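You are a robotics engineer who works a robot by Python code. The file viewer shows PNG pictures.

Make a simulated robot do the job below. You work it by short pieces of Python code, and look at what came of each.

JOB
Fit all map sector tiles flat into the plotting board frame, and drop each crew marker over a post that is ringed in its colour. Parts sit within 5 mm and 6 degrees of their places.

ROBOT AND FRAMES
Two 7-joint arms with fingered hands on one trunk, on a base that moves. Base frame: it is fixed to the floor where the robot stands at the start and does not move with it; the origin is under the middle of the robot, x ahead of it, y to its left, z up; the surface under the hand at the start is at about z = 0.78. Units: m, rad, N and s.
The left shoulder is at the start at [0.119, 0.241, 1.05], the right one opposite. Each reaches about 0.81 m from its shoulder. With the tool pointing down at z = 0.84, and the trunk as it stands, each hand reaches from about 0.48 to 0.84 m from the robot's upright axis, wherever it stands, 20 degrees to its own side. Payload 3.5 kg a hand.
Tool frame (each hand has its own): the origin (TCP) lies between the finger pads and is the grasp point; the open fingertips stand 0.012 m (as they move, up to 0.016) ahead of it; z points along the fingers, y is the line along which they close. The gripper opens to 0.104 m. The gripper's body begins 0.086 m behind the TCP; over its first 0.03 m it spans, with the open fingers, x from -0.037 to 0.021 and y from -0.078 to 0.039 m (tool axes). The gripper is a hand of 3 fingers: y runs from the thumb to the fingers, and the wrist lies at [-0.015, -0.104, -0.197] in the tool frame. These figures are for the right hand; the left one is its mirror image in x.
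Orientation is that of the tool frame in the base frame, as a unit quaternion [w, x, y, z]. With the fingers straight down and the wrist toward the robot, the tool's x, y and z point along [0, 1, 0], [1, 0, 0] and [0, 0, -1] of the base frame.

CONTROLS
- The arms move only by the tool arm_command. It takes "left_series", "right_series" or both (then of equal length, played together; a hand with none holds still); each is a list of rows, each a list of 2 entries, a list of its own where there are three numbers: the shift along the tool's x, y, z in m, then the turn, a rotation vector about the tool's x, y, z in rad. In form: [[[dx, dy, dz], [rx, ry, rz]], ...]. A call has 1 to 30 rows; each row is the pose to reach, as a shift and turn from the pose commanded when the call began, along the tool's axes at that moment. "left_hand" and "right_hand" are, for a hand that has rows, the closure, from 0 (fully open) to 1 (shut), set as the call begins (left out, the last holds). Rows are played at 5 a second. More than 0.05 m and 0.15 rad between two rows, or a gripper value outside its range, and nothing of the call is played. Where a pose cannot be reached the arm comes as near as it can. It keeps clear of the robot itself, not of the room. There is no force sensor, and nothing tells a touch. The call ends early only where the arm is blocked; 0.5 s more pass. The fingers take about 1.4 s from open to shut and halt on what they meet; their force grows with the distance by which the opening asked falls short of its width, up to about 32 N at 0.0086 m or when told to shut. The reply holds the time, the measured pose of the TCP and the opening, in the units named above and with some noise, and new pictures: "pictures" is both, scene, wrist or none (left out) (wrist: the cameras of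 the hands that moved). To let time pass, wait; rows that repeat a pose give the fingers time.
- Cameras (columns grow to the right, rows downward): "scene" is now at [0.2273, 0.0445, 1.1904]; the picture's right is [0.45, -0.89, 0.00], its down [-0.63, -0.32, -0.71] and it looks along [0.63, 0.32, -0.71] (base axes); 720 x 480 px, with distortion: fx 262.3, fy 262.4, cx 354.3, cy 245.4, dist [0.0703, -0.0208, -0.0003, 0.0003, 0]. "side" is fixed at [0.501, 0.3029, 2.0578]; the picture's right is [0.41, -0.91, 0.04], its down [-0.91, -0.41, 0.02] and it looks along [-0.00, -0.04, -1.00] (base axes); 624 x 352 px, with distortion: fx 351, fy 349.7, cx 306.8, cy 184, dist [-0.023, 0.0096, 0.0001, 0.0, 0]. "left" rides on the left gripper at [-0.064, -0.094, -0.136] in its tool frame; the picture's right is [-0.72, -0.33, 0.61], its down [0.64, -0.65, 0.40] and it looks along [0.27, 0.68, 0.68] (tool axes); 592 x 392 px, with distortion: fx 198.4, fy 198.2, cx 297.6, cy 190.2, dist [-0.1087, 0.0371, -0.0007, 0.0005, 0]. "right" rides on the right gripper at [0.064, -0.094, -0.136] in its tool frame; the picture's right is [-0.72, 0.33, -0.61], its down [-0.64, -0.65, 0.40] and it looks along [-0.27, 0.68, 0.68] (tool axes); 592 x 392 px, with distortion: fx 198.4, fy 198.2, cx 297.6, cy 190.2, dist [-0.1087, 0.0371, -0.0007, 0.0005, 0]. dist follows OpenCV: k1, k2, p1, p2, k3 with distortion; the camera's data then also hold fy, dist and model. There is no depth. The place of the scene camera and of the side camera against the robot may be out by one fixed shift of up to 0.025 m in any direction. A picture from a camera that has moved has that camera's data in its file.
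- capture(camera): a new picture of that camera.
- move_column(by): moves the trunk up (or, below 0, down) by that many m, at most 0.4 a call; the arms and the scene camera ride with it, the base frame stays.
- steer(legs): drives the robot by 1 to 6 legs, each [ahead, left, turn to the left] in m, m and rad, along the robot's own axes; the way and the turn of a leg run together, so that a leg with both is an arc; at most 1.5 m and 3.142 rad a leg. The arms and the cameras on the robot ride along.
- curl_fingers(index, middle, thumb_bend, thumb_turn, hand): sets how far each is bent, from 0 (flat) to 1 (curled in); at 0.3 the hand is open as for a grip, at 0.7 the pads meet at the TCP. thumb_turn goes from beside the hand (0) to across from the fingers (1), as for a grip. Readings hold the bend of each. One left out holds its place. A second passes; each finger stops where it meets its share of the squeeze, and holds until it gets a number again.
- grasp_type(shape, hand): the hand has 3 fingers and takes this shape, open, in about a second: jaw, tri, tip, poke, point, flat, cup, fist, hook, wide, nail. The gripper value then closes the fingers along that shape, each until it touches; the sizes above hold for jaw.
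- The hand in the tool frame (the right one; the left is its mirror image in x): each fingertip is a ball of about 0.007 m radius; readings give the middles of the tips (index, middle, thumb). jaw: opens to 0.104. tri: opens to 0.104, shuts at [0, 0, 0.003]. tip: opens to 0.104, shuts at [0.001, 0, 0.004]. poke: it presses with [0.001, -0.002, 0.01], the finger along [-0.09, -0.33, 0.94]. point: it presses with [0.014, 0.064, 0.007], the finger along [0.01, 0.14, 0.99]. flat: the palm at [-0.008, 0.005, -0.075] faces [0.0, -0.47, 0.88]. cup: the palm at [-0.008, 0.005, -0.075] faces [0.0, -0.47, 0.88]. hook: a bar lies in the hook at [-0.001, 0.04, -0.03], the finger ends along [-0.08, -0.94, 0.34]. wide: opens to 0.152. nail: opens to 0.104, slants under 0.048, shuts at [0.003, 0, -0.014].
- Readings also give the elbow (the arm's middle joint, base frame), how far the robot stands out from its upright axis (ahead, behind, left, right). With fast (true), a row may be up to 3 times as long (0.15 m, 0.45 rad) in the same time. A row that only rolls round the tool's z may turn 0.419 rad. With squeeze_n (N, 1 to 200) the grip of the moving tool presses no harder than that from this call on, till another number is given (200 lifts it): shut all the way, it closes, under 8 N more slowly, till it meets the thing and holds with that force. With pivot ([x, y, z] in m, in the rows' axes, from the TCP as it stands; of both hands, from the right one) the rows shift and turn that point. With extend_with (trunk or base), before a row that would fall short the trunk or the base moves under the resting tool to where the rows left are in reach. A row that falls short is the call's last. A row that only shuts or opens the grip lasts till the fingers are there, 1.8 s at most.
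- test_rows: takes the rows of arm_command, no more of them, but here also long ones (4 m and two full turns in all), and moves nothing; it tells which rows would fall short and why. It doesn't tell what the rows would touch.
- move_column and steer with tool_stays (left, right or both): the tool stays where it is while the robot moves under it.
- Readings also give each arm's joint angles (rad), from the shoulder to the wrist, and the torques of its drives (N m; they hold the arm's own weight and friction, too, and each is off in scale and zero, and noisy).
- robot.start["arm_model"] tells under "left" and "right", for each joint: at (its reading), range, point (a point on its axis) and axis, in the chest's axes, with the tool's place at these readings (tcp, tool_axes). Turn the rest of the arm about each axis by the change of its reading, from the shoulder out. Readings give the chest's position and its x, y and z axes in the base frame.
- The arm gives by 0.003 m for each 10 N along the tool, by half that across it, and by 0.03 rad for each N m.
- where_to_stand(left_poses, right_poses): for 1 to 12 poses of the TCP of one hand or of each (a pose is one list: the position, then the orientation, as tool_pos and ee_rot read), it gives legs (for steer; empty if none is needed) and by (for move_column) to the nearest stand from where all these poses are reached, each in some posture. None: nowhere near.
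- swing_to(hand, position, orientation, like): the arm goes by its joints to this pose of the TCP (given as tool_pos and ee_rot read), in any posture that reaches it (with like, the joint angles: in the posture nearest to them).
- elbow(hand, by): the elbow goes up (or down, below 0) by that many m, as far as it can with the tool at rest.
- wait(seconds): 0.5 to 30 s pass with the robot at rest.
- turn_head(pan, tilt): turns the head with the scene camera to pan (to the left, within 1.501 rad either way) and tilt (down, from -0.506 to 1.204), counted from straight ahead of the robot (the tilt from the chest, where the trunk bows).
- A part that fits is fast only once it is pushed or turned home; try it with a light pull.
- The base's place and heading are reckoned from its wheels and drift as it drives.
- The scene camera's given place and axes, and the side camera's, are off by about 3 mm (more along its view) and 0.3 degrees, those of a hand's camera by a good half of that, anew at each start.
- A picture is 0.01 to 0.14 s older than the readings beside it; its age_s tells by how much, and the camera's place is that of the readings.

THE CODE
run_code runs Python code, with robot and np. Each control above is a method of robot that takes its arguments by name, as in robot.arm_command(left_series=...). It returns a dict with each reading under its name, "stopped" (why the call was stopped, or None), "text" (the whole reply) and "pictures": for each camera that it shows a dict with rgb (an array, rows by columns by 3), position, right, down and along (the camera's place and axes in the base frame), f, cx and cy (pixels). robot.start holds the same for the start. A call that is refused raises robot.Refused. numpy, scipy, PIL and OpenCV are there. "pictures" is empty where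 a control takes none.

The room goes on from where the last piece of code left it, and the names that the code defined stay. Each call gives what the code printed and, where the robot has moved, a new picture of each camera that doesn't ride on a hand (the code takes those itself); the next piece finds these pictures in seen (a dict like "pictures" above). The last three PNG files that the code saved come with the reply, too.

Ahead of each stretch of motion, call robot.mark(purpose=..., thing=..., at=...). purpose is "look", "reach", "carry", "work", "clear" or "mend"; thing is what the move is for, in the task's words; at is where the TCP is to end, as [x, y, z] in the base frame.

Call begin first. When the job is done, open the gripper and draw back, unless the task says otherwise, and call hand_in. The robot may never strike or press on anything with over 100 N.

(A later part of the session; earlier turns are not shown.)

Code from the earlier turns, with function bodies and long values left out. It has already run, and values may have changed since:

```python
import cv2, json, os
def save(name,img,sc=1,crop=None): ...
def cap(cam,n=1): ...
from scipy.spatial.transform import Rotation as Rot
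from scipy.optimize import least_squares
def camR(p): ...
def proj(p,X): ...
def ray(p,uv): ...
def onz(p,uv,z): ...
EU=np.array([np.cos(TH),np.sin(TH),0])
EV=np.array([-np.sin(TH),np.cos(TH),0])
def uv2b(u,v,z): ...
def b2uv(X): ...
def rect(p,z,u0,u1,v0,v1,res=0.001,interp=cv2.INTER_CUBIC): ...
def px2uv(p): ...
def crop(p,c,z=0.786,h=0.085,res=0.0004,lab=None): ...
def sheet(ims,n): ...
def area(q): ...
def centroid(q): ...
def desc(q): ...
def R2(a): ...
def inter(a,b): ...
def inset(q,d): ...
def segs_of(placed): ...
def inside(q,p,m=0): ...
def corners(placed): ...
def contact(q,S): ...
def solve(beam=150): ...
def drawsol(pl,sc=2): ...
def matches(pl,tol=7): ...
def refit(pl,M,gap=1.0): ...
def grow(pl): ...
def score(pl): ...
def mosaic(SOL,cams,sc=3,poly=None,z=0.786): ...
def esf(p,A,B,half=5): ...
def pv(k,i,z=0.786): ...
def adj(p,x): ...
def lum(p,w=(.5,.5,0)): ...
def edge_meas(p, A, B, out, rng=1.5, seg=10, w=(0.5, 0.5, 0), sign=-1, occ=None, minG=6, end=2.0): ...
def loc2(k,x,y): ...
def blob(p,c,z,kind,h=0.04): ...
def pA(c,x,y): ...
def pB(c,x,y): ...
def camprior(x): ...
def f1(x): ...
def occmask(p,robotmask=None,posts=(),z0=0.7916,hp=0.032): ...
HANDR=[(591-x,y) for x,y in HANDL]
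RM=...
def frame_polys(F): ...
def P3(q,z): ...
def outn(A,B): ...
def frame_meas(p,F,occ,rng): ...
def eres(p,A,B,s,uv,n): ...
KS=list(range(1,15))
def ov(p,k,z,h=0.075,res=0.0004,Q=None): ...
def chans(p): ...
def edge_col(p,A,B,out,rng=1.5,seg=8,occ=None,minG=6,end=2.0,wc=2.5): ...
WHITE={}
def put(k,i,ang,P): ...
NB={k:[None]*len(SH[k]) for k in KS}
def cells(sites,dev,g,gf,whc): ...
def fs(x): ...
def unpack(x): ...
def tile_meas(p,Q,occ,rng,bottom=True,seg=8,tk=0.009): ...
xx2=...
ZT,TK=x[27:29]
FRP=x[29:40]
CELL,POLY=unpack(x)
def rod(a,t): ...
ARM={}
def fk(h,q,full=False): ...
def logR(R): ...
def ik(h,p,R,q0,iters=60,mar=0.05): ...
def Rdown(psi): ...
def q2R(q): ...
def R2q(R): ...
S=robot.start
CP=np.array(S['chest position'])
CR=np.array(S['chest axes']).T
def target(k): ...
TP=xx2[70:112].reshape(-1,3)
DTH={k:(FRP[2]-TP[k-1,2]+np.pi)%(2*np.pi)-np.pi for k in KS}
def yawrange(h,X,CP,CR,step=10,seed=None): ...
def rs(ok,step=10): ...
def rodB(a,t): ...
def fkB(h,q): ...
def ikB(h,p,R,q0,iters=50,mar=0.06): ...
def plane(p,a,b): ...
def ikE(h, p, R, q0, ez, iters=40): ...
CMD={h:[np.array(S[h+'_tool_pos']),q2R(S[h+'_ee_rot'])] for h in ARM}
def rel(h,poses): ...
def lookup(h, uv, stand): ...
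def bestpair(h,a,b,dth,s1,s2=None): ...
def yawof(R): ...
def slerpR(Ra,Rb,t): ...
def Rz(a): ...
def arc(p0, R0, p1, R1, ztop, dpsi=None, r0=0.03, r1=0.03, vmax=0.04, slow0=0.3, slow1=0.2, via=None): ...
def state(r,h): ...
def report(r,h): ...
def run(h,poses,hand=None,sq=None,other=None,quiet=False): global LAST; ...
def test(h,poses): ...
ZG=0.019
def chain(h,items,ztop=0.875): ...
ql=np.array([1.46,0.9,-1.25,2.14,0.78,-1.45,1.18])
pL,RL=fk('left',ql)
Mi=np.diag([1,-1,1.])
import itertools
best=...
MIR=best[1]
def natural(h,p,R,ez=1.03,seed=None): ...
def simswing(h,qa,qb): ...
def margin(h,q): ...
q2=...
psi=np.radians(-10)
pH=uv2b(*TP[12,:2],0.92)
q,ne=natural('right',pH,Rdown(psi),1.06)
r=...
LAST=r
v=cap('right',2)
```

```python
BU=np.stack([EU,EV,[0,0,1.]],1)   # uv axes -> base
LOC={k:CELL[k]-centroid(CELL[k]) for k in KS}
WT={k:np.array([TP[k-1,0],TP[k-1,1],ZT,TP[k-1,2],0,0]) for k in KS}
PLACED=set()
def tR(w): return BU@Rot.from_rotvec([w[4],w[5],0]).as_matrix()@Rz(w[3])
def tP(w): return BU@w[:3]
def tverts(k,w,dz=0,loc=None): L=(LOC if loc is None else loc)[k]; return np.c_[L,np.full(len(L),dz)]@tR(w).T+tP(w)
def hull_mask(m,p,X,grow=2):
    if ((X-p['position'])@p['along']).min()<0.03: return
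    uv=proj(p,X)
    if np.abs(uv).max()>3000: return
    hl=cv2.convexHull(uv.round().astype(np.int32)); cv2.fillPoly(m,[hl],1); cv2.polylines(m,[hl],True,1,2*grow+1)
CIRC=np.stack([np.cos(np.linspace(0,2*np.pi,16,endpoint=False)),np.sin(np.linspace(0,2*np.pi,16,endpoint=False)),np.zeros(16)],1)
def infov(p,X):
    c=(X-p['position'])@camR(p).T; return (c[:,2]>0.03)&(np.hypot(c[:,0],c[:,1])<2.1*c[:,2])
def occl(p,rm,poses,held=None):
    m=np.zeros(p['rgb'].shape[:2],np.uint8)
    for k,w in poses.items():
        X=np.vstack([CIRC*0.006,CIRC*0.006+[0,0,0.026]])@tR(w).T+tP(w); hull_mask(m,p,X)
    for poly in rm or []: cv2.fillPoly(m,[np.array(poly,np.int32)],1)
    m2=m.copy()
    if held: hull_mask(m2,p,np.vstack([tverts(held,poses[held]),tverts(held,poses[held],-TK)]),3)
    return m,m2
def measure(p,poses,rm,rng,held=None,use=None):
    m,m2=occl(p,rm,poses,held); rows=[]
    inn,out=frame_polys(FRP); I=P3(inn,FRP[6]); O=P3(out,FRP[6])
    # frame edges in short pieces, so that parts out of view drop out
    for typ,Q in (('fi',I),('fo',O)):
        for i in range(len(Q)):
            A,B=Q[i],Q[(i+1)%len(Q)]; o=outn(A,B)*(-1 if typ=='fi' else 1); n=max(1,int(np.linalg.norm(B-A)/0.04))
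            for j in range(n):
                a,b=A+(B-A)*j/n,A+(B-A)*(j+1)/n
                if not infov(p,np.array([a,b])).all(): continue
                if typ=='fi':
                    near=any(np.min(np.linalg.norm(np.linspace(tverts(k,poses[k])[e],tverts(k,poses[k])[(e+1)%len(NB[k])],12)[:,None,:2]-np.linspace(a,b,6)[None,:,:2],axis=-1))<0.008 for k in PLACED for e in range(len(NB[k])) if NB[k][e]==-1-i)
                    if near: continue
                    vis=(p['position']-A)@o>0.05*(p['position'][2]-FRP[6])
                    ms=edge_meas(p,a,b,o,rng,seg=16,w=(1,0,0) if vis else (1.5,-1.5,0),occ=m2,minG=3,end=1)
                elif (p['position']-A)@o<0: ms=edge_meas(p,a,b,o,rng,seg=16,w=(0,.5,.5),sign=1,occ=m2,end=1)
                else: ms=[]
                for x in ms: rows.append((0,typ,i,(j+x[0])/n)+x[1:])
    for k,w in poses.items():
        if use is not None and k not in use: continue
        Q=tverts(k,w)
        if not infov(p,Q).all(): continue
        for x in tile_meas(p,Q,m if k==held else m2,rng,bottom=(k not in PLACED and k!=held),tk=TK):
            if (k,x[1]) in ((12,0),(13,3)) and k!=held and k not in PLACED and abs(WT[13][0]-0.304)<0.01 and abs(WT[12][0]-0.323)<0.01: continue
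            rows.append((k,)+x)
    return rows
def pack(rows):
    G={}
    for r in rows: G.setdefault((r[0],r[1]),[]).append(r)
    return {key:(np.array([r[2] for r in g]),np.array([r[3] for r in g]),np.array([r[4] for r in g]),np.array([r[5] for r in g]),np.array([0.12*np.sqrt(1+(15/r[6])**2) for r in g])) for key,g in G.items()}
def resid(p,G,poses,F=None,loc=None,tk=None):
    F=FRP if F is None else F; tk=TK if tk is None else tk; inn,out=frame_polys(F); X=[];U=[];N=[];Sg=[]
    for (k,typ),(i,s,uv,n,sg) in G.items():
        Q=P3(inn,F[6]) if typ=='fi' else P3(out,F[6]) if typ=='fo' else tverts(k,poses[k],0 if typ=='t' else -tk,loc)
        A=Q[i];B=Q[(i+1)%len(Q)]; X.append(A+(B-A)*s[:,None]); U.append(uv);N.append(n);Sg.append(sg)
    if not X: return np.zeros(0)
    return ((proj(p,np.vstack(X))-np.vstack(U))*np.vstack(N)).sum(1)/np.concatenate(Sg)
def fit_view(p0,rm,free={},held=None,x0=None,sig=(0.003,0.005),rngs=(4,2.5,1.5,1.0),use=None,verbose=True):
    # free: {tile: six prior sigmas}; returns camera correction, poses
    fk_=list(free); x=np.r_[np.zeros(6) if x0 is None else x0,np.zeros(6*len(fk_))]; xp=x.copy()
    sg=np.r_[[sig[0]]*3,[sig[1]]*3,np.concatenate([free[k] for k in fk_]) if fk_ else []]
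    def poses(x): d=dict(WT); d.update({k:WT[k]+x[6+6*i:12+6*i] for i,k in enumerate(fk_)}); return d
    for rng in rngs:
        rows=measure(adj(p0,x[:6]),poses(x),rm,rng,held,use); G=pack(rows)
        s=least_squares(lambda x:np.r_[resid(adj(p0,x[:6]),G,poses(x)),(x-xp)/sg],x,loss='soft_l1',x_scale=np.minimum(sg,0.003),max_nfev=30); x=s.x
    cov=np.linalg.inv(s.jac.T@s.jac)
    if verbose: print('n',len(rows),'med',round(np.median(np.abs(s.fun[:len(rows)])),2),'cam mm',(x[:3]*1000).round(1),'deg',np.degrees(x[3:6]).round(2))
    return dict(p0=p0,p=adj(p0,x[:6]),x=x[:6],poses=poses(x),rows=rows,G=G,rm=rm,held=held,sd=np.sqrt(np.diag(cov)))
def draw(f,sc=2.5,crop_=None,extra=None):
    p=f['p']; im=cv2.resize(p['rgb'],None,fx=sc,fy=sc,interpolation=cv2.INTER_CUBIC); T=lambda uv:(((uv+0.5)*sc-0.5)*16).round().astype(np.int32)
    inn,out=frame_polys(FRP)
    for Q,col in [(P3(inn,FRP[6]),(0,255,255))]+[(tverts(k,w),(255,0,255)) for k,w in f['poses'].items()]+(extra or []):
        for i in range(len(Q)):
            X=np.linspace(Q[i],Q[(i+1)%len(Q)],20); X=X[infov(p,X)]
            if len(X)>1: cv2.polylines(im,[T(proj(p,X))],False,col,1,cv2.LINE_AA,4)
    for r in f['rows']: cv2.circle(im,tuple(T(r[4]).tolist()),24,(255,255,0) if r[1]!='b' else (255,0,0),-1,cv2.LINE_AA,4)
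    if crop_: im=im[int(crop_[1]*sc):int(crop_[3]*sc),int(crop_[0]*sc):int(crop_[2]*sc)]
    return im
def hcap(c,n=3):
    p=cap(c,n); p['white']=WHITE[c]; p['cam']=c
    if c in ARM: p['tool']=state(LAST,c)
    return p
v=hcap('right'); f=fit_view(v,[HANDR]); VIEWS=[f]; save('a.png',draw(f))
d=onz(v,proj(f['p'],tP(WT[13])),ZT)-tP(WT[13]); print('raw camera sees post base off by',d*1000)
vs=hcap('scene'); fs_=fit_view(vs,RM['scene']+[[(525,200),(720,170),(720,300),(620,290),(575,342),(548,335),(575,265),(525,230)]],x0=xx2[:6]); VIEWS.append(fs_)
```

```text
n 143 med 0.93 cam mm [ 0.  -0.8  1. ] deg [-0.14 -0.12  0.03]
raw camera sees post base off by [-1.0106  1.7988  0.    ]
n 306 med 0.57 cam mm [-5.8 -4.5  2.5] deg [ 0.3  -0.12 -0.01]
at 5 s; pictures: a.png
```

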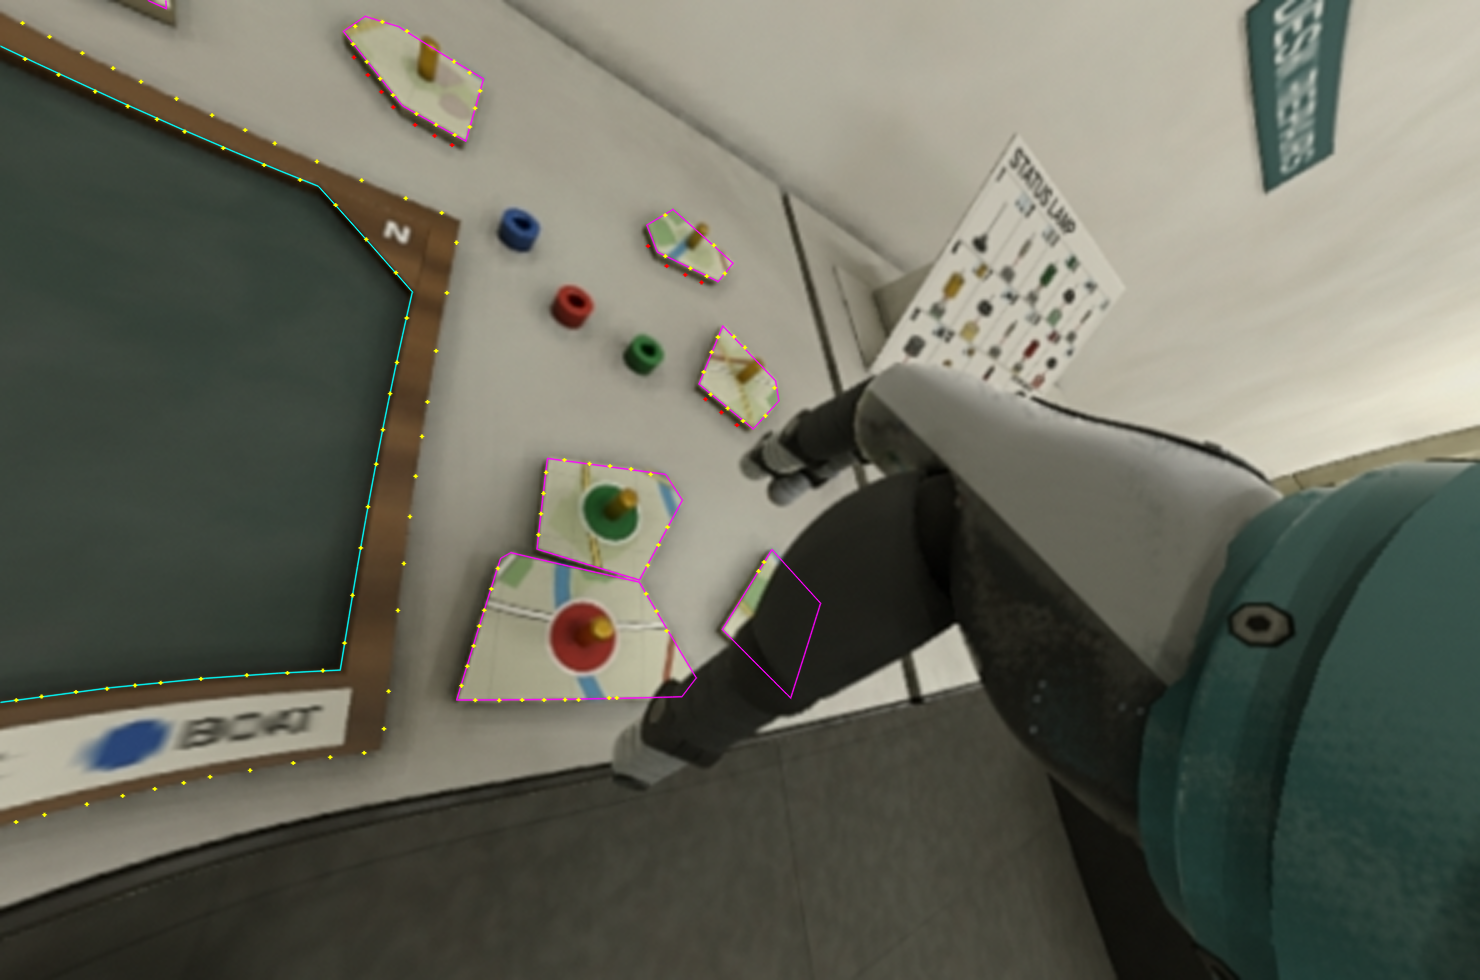

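```python
GP={'right':np.array([-0.002,0.001,0]),'left':np.array([0.002,0.001,0])}
OFF={'right':np.zeros(3),'left':np.zeros(3)}   # command minus world
def grasp_pose(h,k,psi,dz=0):
    R=Rdown(psi); return tP(WT[k])+[0,0,ZG+dz]-R@GP[h]+OFF[h],R
p,R=grasp_pose('right',13,psi,0.025)
r=run('right',arc(*CMD['right'],p,R,0,vmax=0.02),hand=0.68); print(r['right_fingertips'],r['right_bend'])
v=hcap('right'); f=fit_view(v,[HANDR]); save('a.png',draw(f))
tips=np.array(r['right_fingertips']); pt,Rt=state(r,'right'); im=cv2.resize(v['rgb'],None,fx=6,fy=6,interpolation=cv2.INTER_CUBIC)
for t_ in tips:
    uv=proj(v,pt+Rt@t_); cv2.circle(im,tuple((((uv+.5)*6-.5)).round().astype(int).tolist()),int(6*198.4*0.007/np.linalg.norm(pt+Rt@t_-v['position'])),(255,0,0),1)
save('b.png',im[150*6:310*6,200*6:400*6])
```

```text
right t 6.9 stop None err mm [-0.7 -1.1 -1.5] deg [ 0.01  0.16 -0.14] gap 0.0332 elbow [0.3886, -0.3764, 1.0319] q [1.782, 0.562, -1.564, 2.178, 0.873, -1.71, 1.742] chest [0.1, 0.002, 1.0558]
[[0.0058, 0.0232, 0.0038], [-0.0108, 0.0239, 0.0043], [-0.0005, -0.0233, 0.0033]] [0.58, 0.57, 0.57, 1.0]
n 114 med 0.9 cam mm [0.9 0.2 0.6] deg [-0.12 -0.34 -0.04]
at 7 s; pictures: scene, side, a.png, b.png
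```

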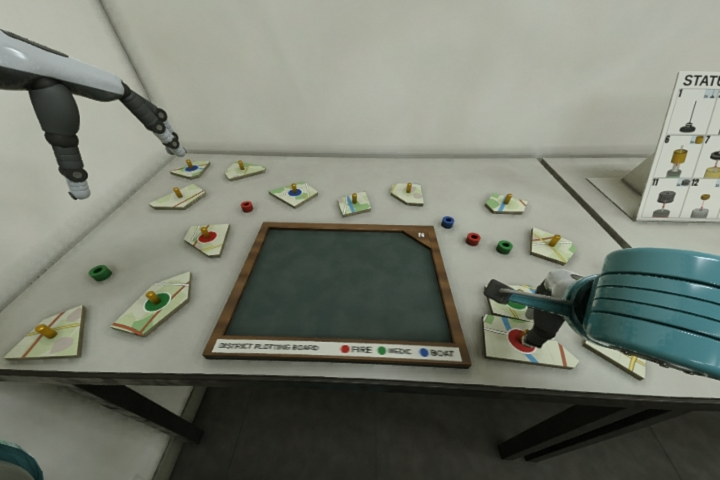

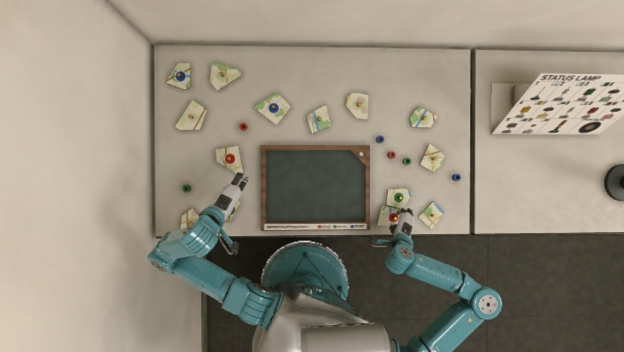

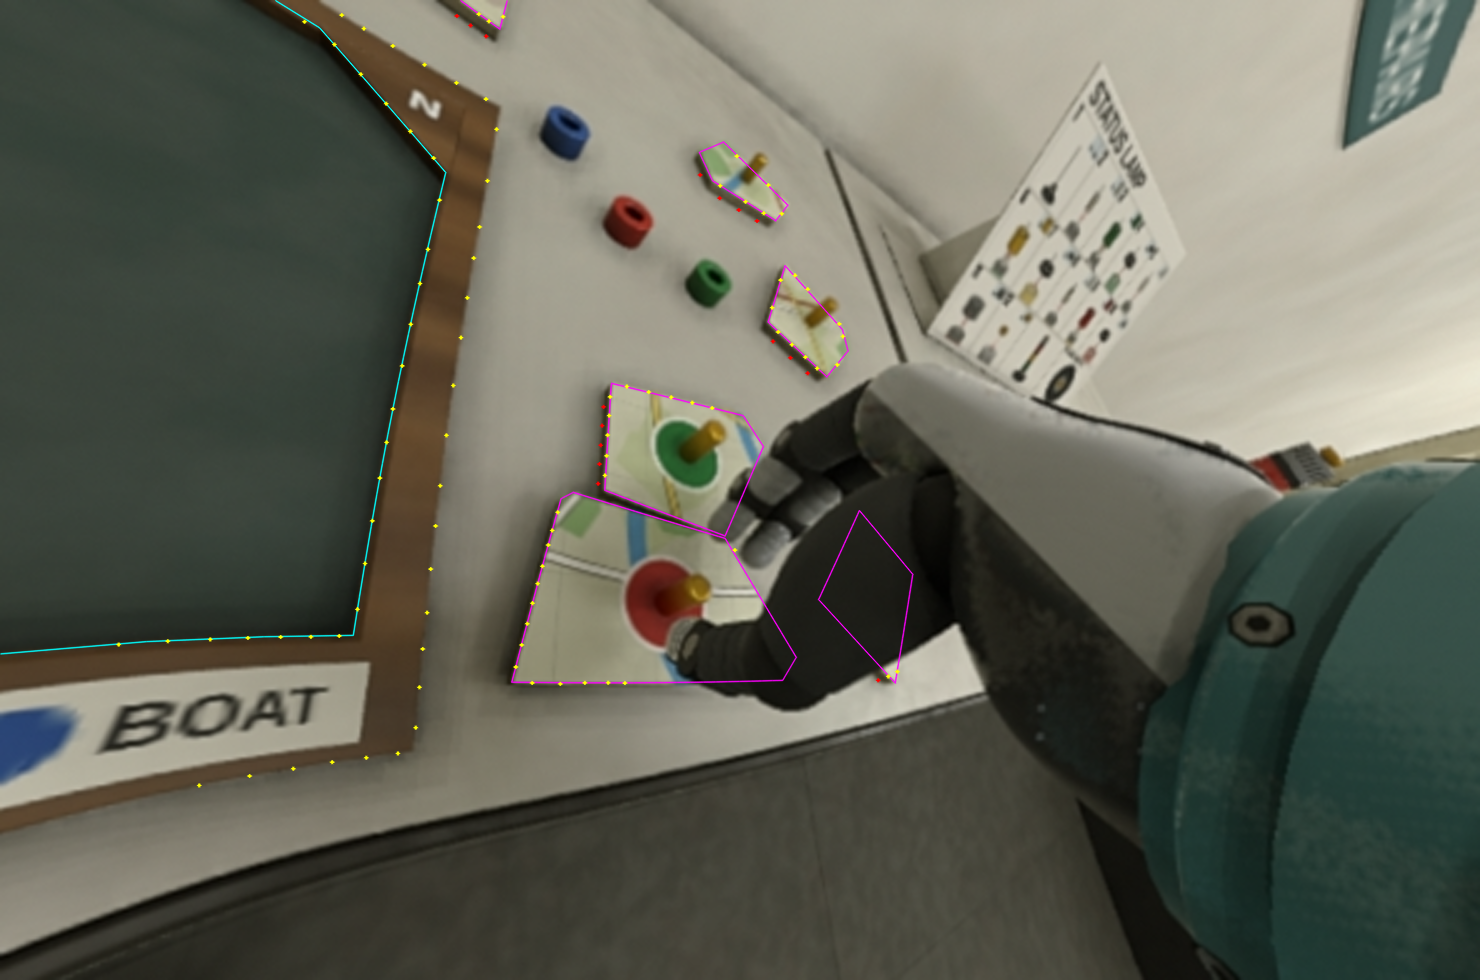

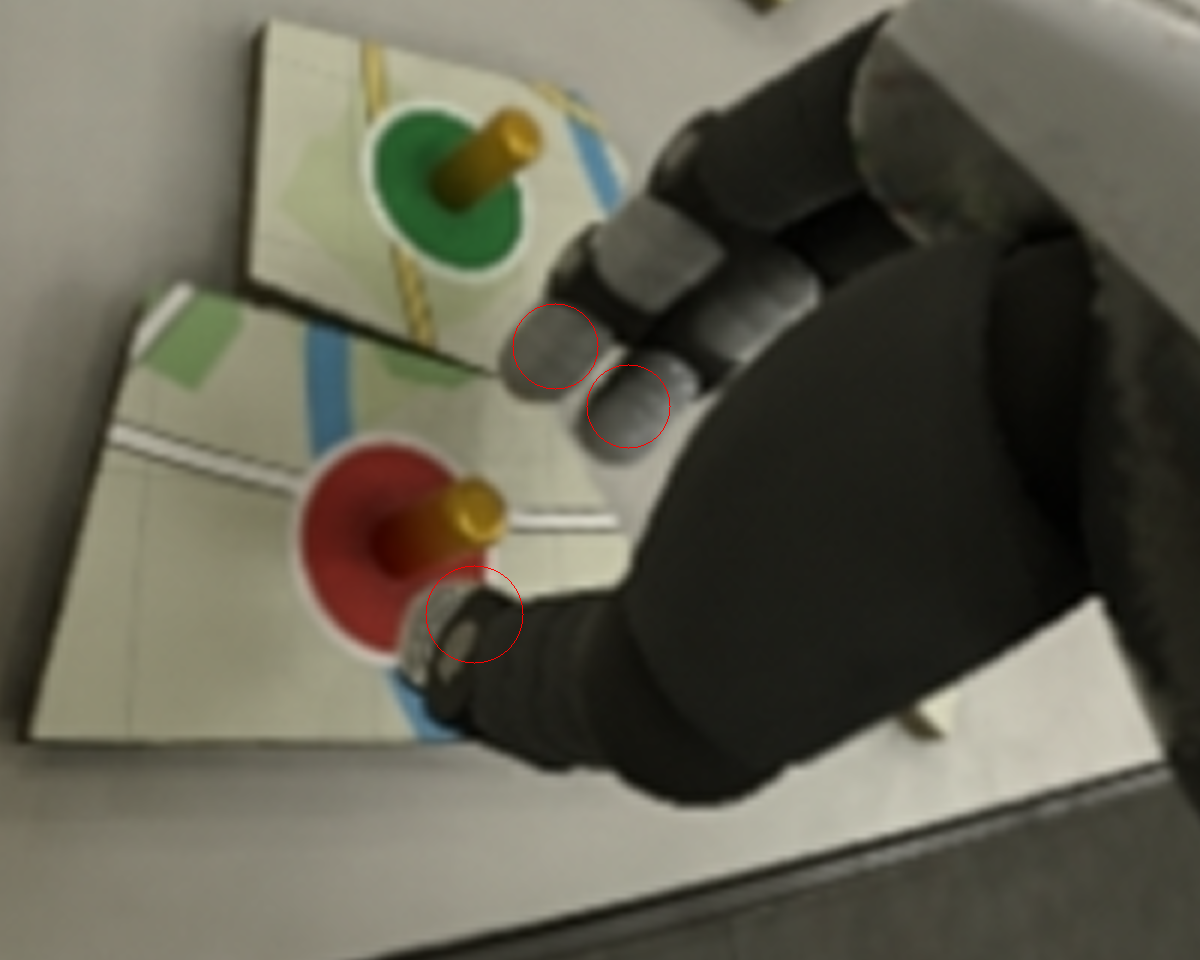

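```python
MASK_R68=[(591,165),(501,178),(366,138),(339,145),(305,168),(280,200),(280,225),(296,232),(296,243),(272,243),(262,255),(270,274),(305,288),(330,288),(385,256),(441,335),(466,392),(591,392)]
f=fit_view(v,[MASK_R68]); VIEWS.append(f)
OFF['right']=np.array([-0.0005,0.001,0.001])
p,R=grasp_pose('right',13,psi)
r=run('right',arc(*CMD['right'],p,R,0,vmax=0.012))
r=run('right',[(p,R)],hand=1.0,sq=12); print(r['right_fingertips'],r['right_bend'])
v=hcap('right'); save('a.png',v['rgb'],6,(200,140,400,310))
```

```text
n 112 med 0.87 cam mm [0.9 0.2 0.6] deg [-0.13 -0.33 -0.04]
right t 8.2 stop None err mm [-0.6  0.9 -0.9] deg [ 0.01  0.16 -0.14] gap 0.0332 elbow [0.3877, -0.3738, 1.0177] q [1.733, 0.555, -1.599, 2.168, 0.806, -1.688, 1.759] chest [0.1001, 0.0019, 1.0558]
right t 10.4 stop None err mm [-1.1  0.2 -0.9] deg [ 0.01  0.16 -0.14] gap 0.0 elbow [0.3916, -0.3757, 1.0167] q [1.735, 0.557, -1.599, 2.168, 0.806, -1.689, 1.758] chest [0.1, 0.0019, 1.0559]
[[0.0049, -0.0047, 0.0011], [-0.0126, 0.0081, 0.0045], [-0.0002, -0.0107, 0.0026]] [0.72, 0.68, 0.68, 1.0]
at 10 s; pictures: scene, side, a.png
```

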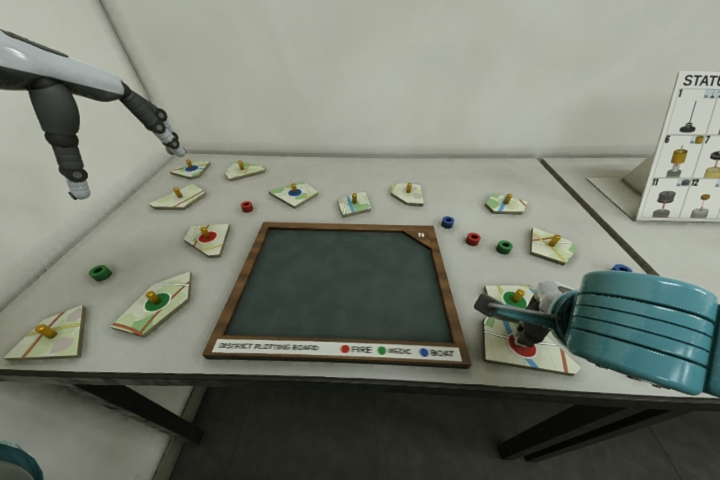

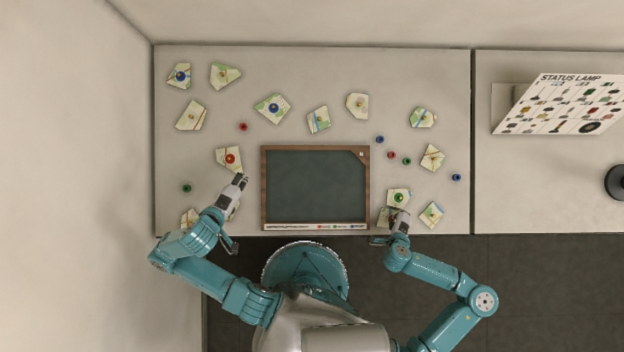

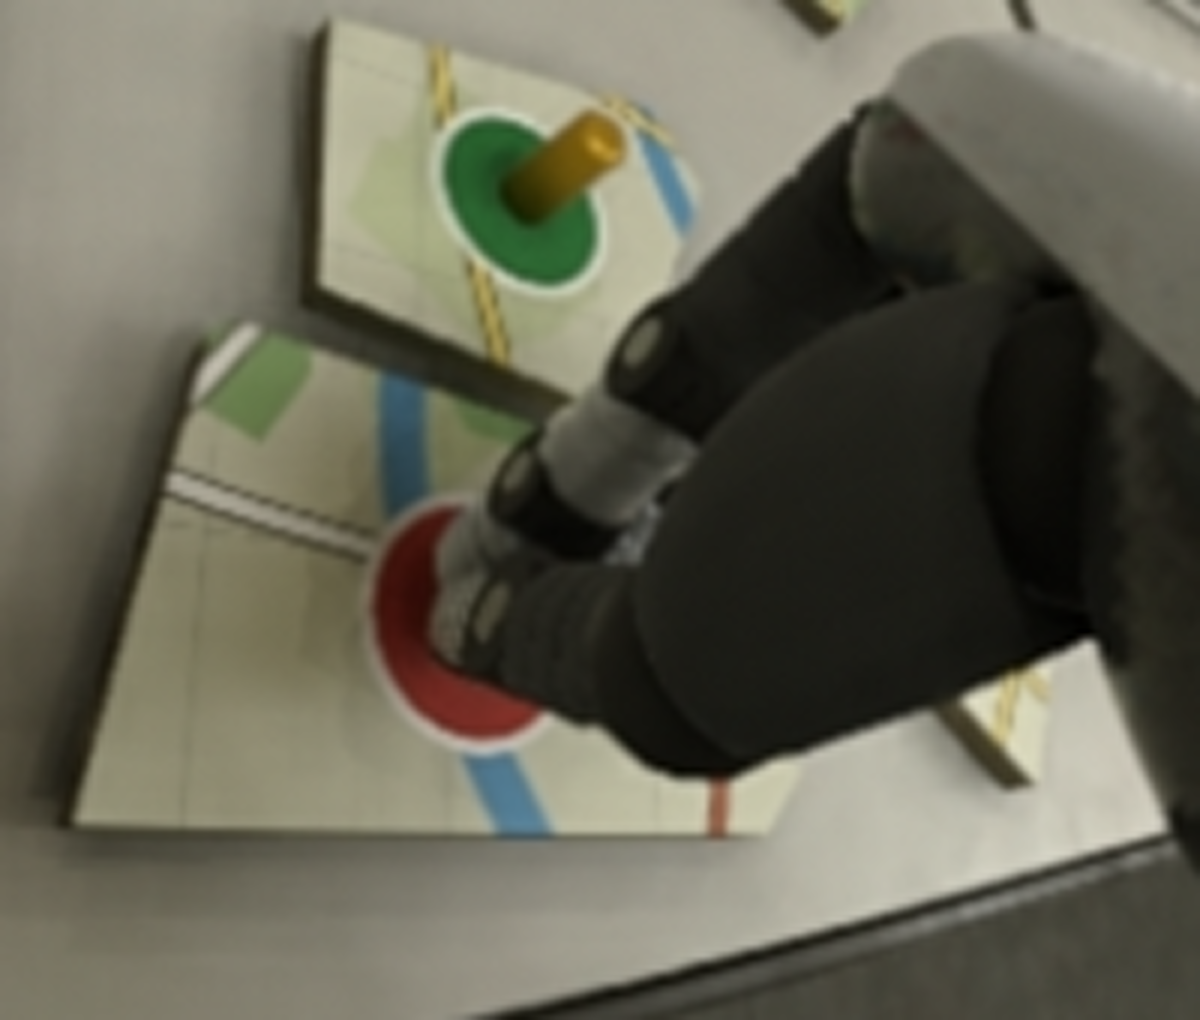

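```python
MASK_RC=[(591,165),(501,178),(366,138),(339,152),(308,186),(284,208),(268,228),(267,250),(290,263),(320,274),(360,262),(385,256),(441,335),(466,392),(591,392)]
FREE6=[0.01,0.01,0.002,0.1,0.03,0.03]
w0=WT[13].copy(); WT[13][:2]+=[0.002,-0.004]
f=fit_view(v,[MASK_RC],free={13:FREE6},held=13,rngs=(5,3,1.5,1)); w=f['poses'][13]
print('moved mm',(w-w0)[:3]*1000,'deg',np.degrees((w-w0)[3:]),f['sd'][6:])
def in_tool(f,k):
    # tile pose in the tool frame, by the nominal camera mount
    p0,p=f['p0'],f['p']; pt,Rt=p0['tool']; dR=camR(p).T@camR(p0); Rw=dR@Rt; pw=p['position']+dR@(pt-p0['position']); w=f['poses'][k]
    return Rw.T@(tP(w)-pw),Rw.T@tR(w),pw,Rw
print(in_tool(f,13)[0]*1000); save('a.png',draw(f,6,(200,140,400,310)))
```

```text
n 114 med 0.65 cam mm [0.4 0.3 0.6] deg [-0.26 -0.26 -0.07]
moved mm [-1.6941 -7.2566  0.0833] deg [-2.018   0.0869  0.1531] [0.0002 0.0001 0.0003 0.0022 0.0085 0.0066]
[-5.3401 -5.16   20.3838]
at 10 s; pictures: a.png
```

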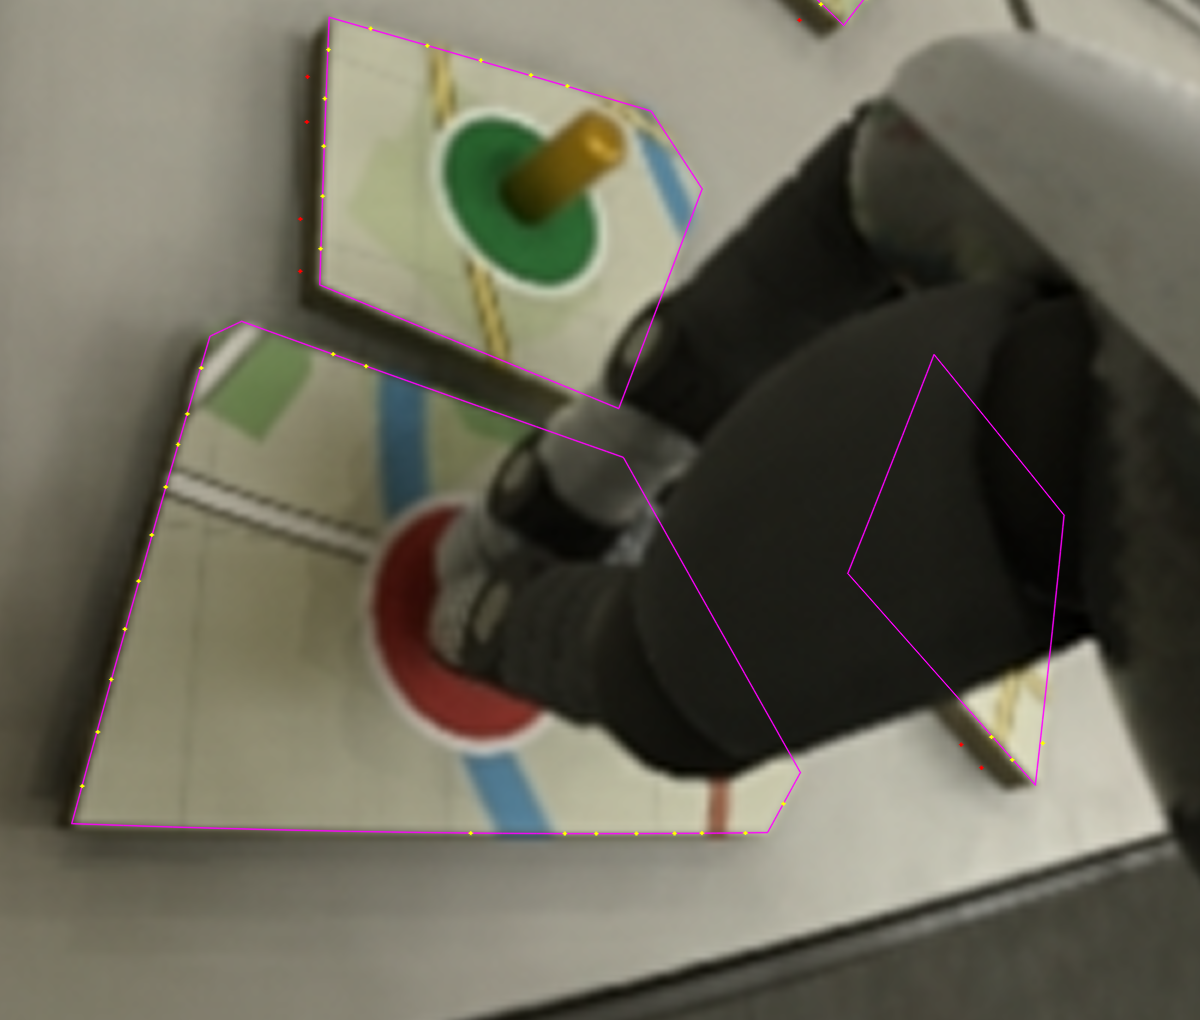

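```python
VIEWS.append(f); WT[13]=f['poses'][13]
ZP=ZT+0.006   # top of a placed tile (to be refined)
def goal(k,dz=0,duv=(0,0)):
    t=target(k); return np.array([t[0]+duv[0],t[1]+duv[1],ZP+dz,FRP[2],0,0])
def cmd_for(h,f,k,wg,tilt=True):
    # rigid move that takes the tile from its measured pose to wg, applied to the commanded pose
    w=f['poses'][k].copy()
    if not tilt: w[4:]=0
    dR=tR(wg)@tR(w).T; pc,Rc=CMD[h]; _,_,pw,Rw=in_tool(f,k)
    pn=tP(wg)+dR@(pw-tP(w)); return pc+(pn-pw),dR@Rc
def carry(h,k,f,dz=0.016,ztop=0.872,d=None,duv=(0,0),via=None):
    wg=goal(k,dz,duv); p,R=cmd_for(h,f,k,wg,tilt=False)
    if d is None: d=(wg[3]-f['poses'][k][3]+np.pi)%(2*np.pi)-np.pi
    return wg,arc(*CMD[h],p,R,ztop,dpsi=d,r0=0.022,r1=0.02,via=via)
wg,path=carry('right',13,f); print(len(path),test('right',path))
robot.mark(purpose='carry',thing='map sector tile 13',at=[float(x) for x in path[-1][0]-[0,0,0.016]])
r=run('right',path); WT[13]=wg; print(r['right_fingertips'])
v=hcap('right'); f=fit_view(v,[MASK_RC],free={13:[0.01,0.01,0.003,0.1,0.1,0.1]},held=13,rngs=(5,3,1.5,1)); w=f['poses'][13]
print('off goal mm',(w-wg)[:3]*1000,'deg',np.degrees((w-wg)[3:]),f['sd'][6:],in_tool(f,13)[0]*1000)
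save('a.png',draw(f)); save('b.png',v['rgb'],6,(200,140,400,310))
```

```text
17 every row is in reach
right t 14.3 stop None err mm [-1.9  0.  -1.6] deg [ 0.12  0.11 -0.15] gap 0.0 elbow [0.4188, -0.2524, 1.0112] q [1.698, 0.133, -1.403, 1.222, 1.674, -1.073, -0.499] chest [0.099, 0.0006, 1.0569]
[[0.0062, -0.0024, 0.0014], [-0.0091, 0.0083, 0.0061], [0.0008, -0.0097, 0.0043]]
n 188 med 0.61 cam mm [-2.2  5.4  1. ] deg [ 0.21 -0.04 -0.05]
off goal mm [-5.5981 -3.7785 -0.8292] deg [-1.0764 -4.417  -2.0859] [0.0004 0.0002 0.0024 0.0044 0.0412 0.0261] [-3.5365 -7.8603 20.4727]
at 14 s; pictures: scene, side, a.png, b.png
```

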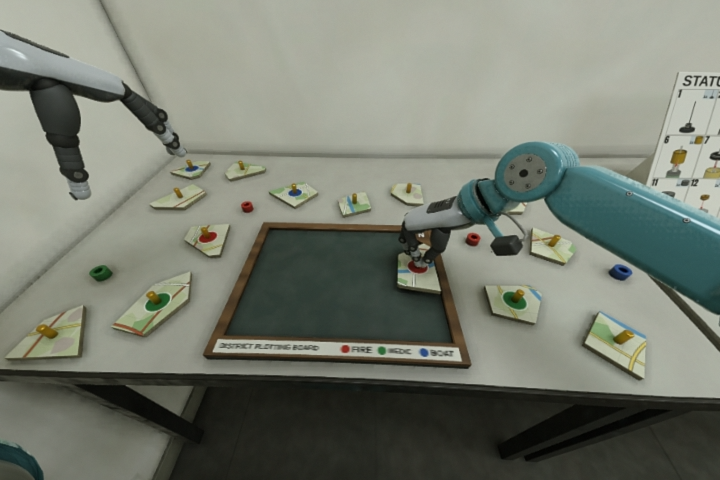

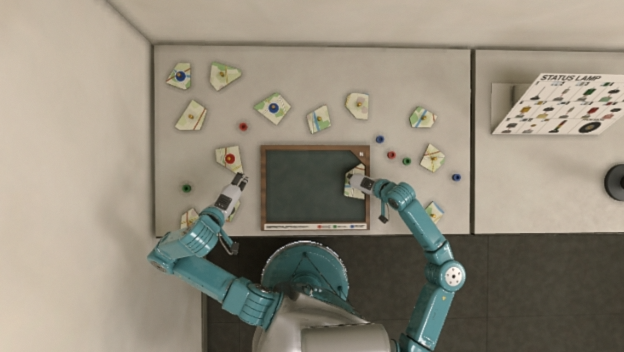

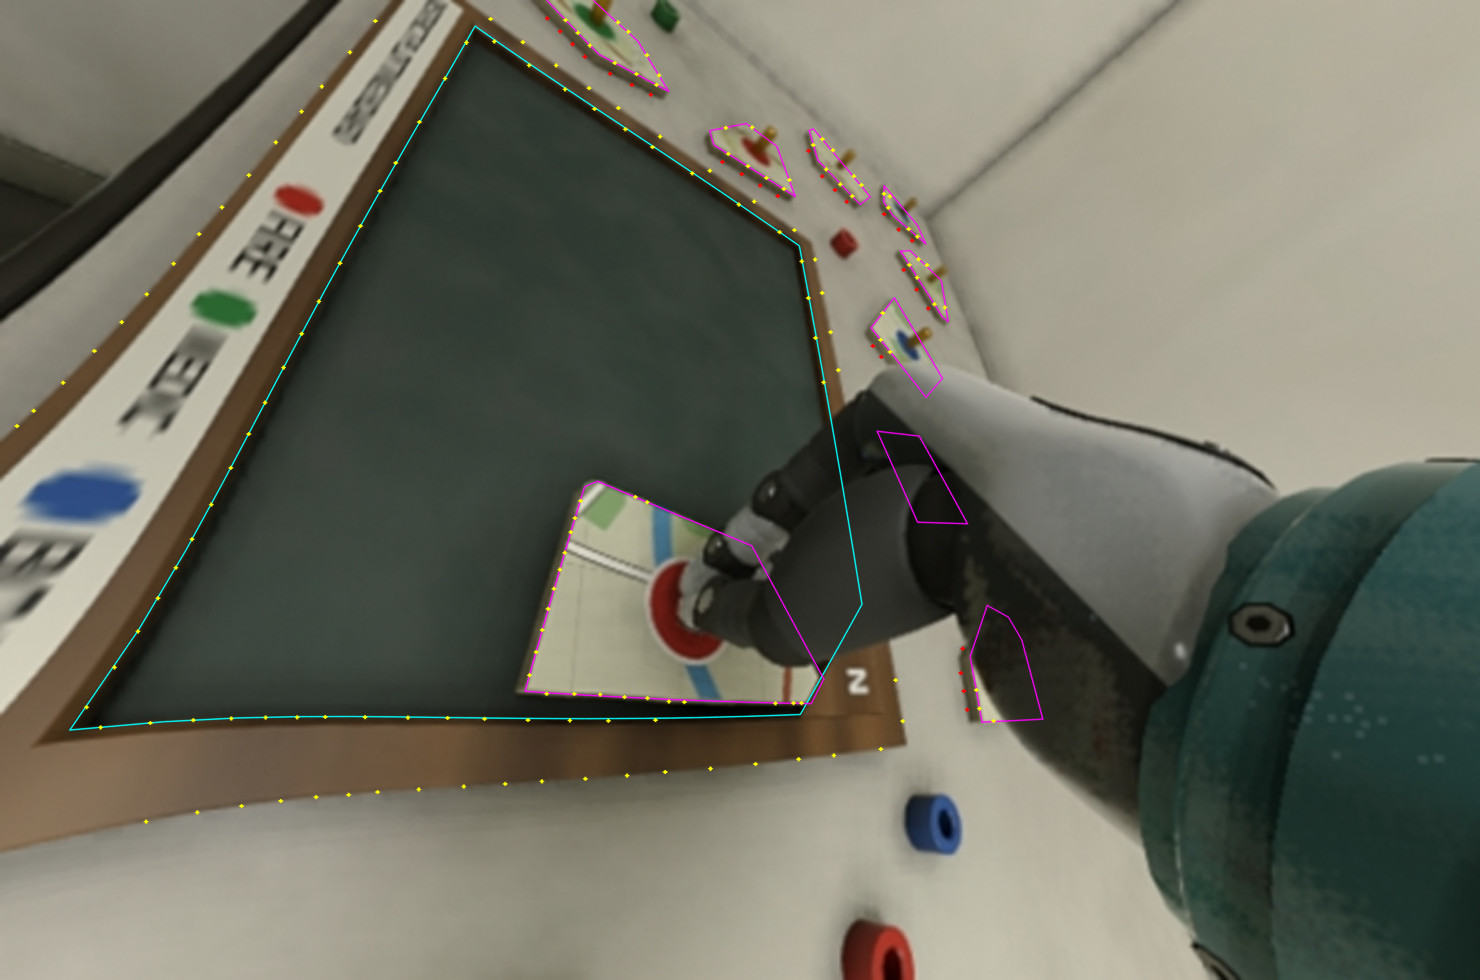

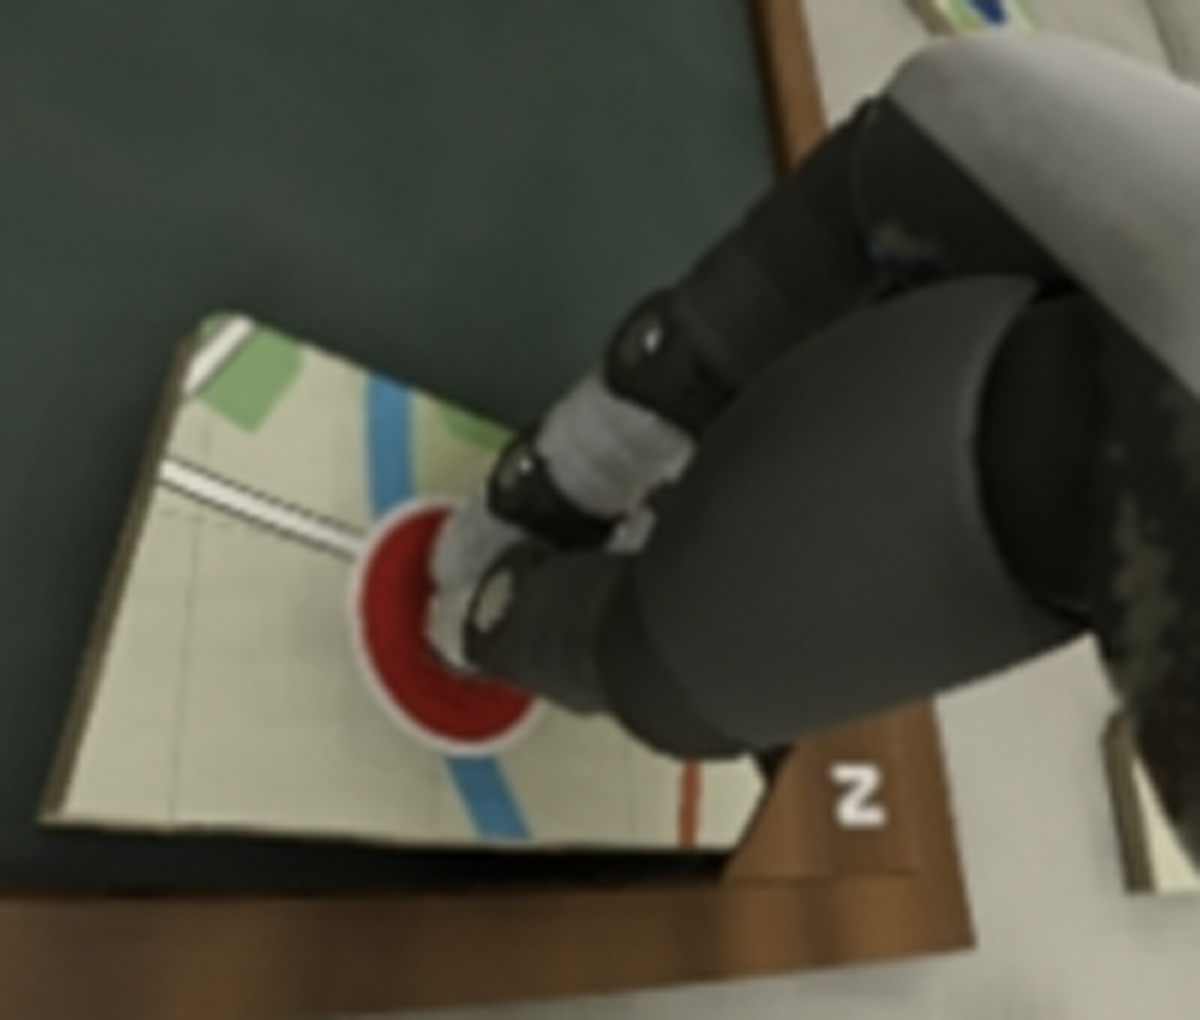

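```python
f0=dict(f); f0['p']=adj(v,np.array([0.0004,0.0003,0.0006,0,0,0])); f0['rows']=[]
save('a.png',draw(f0,5,(0,0,340,350)))
im=np.clip(255*(v['f32']/255)**0.6,0,255).astype(np.uint8); save('b.png',im,5,(0,0,340,350))
```

```text
at 14 s; pictures: a.png, b.png
```

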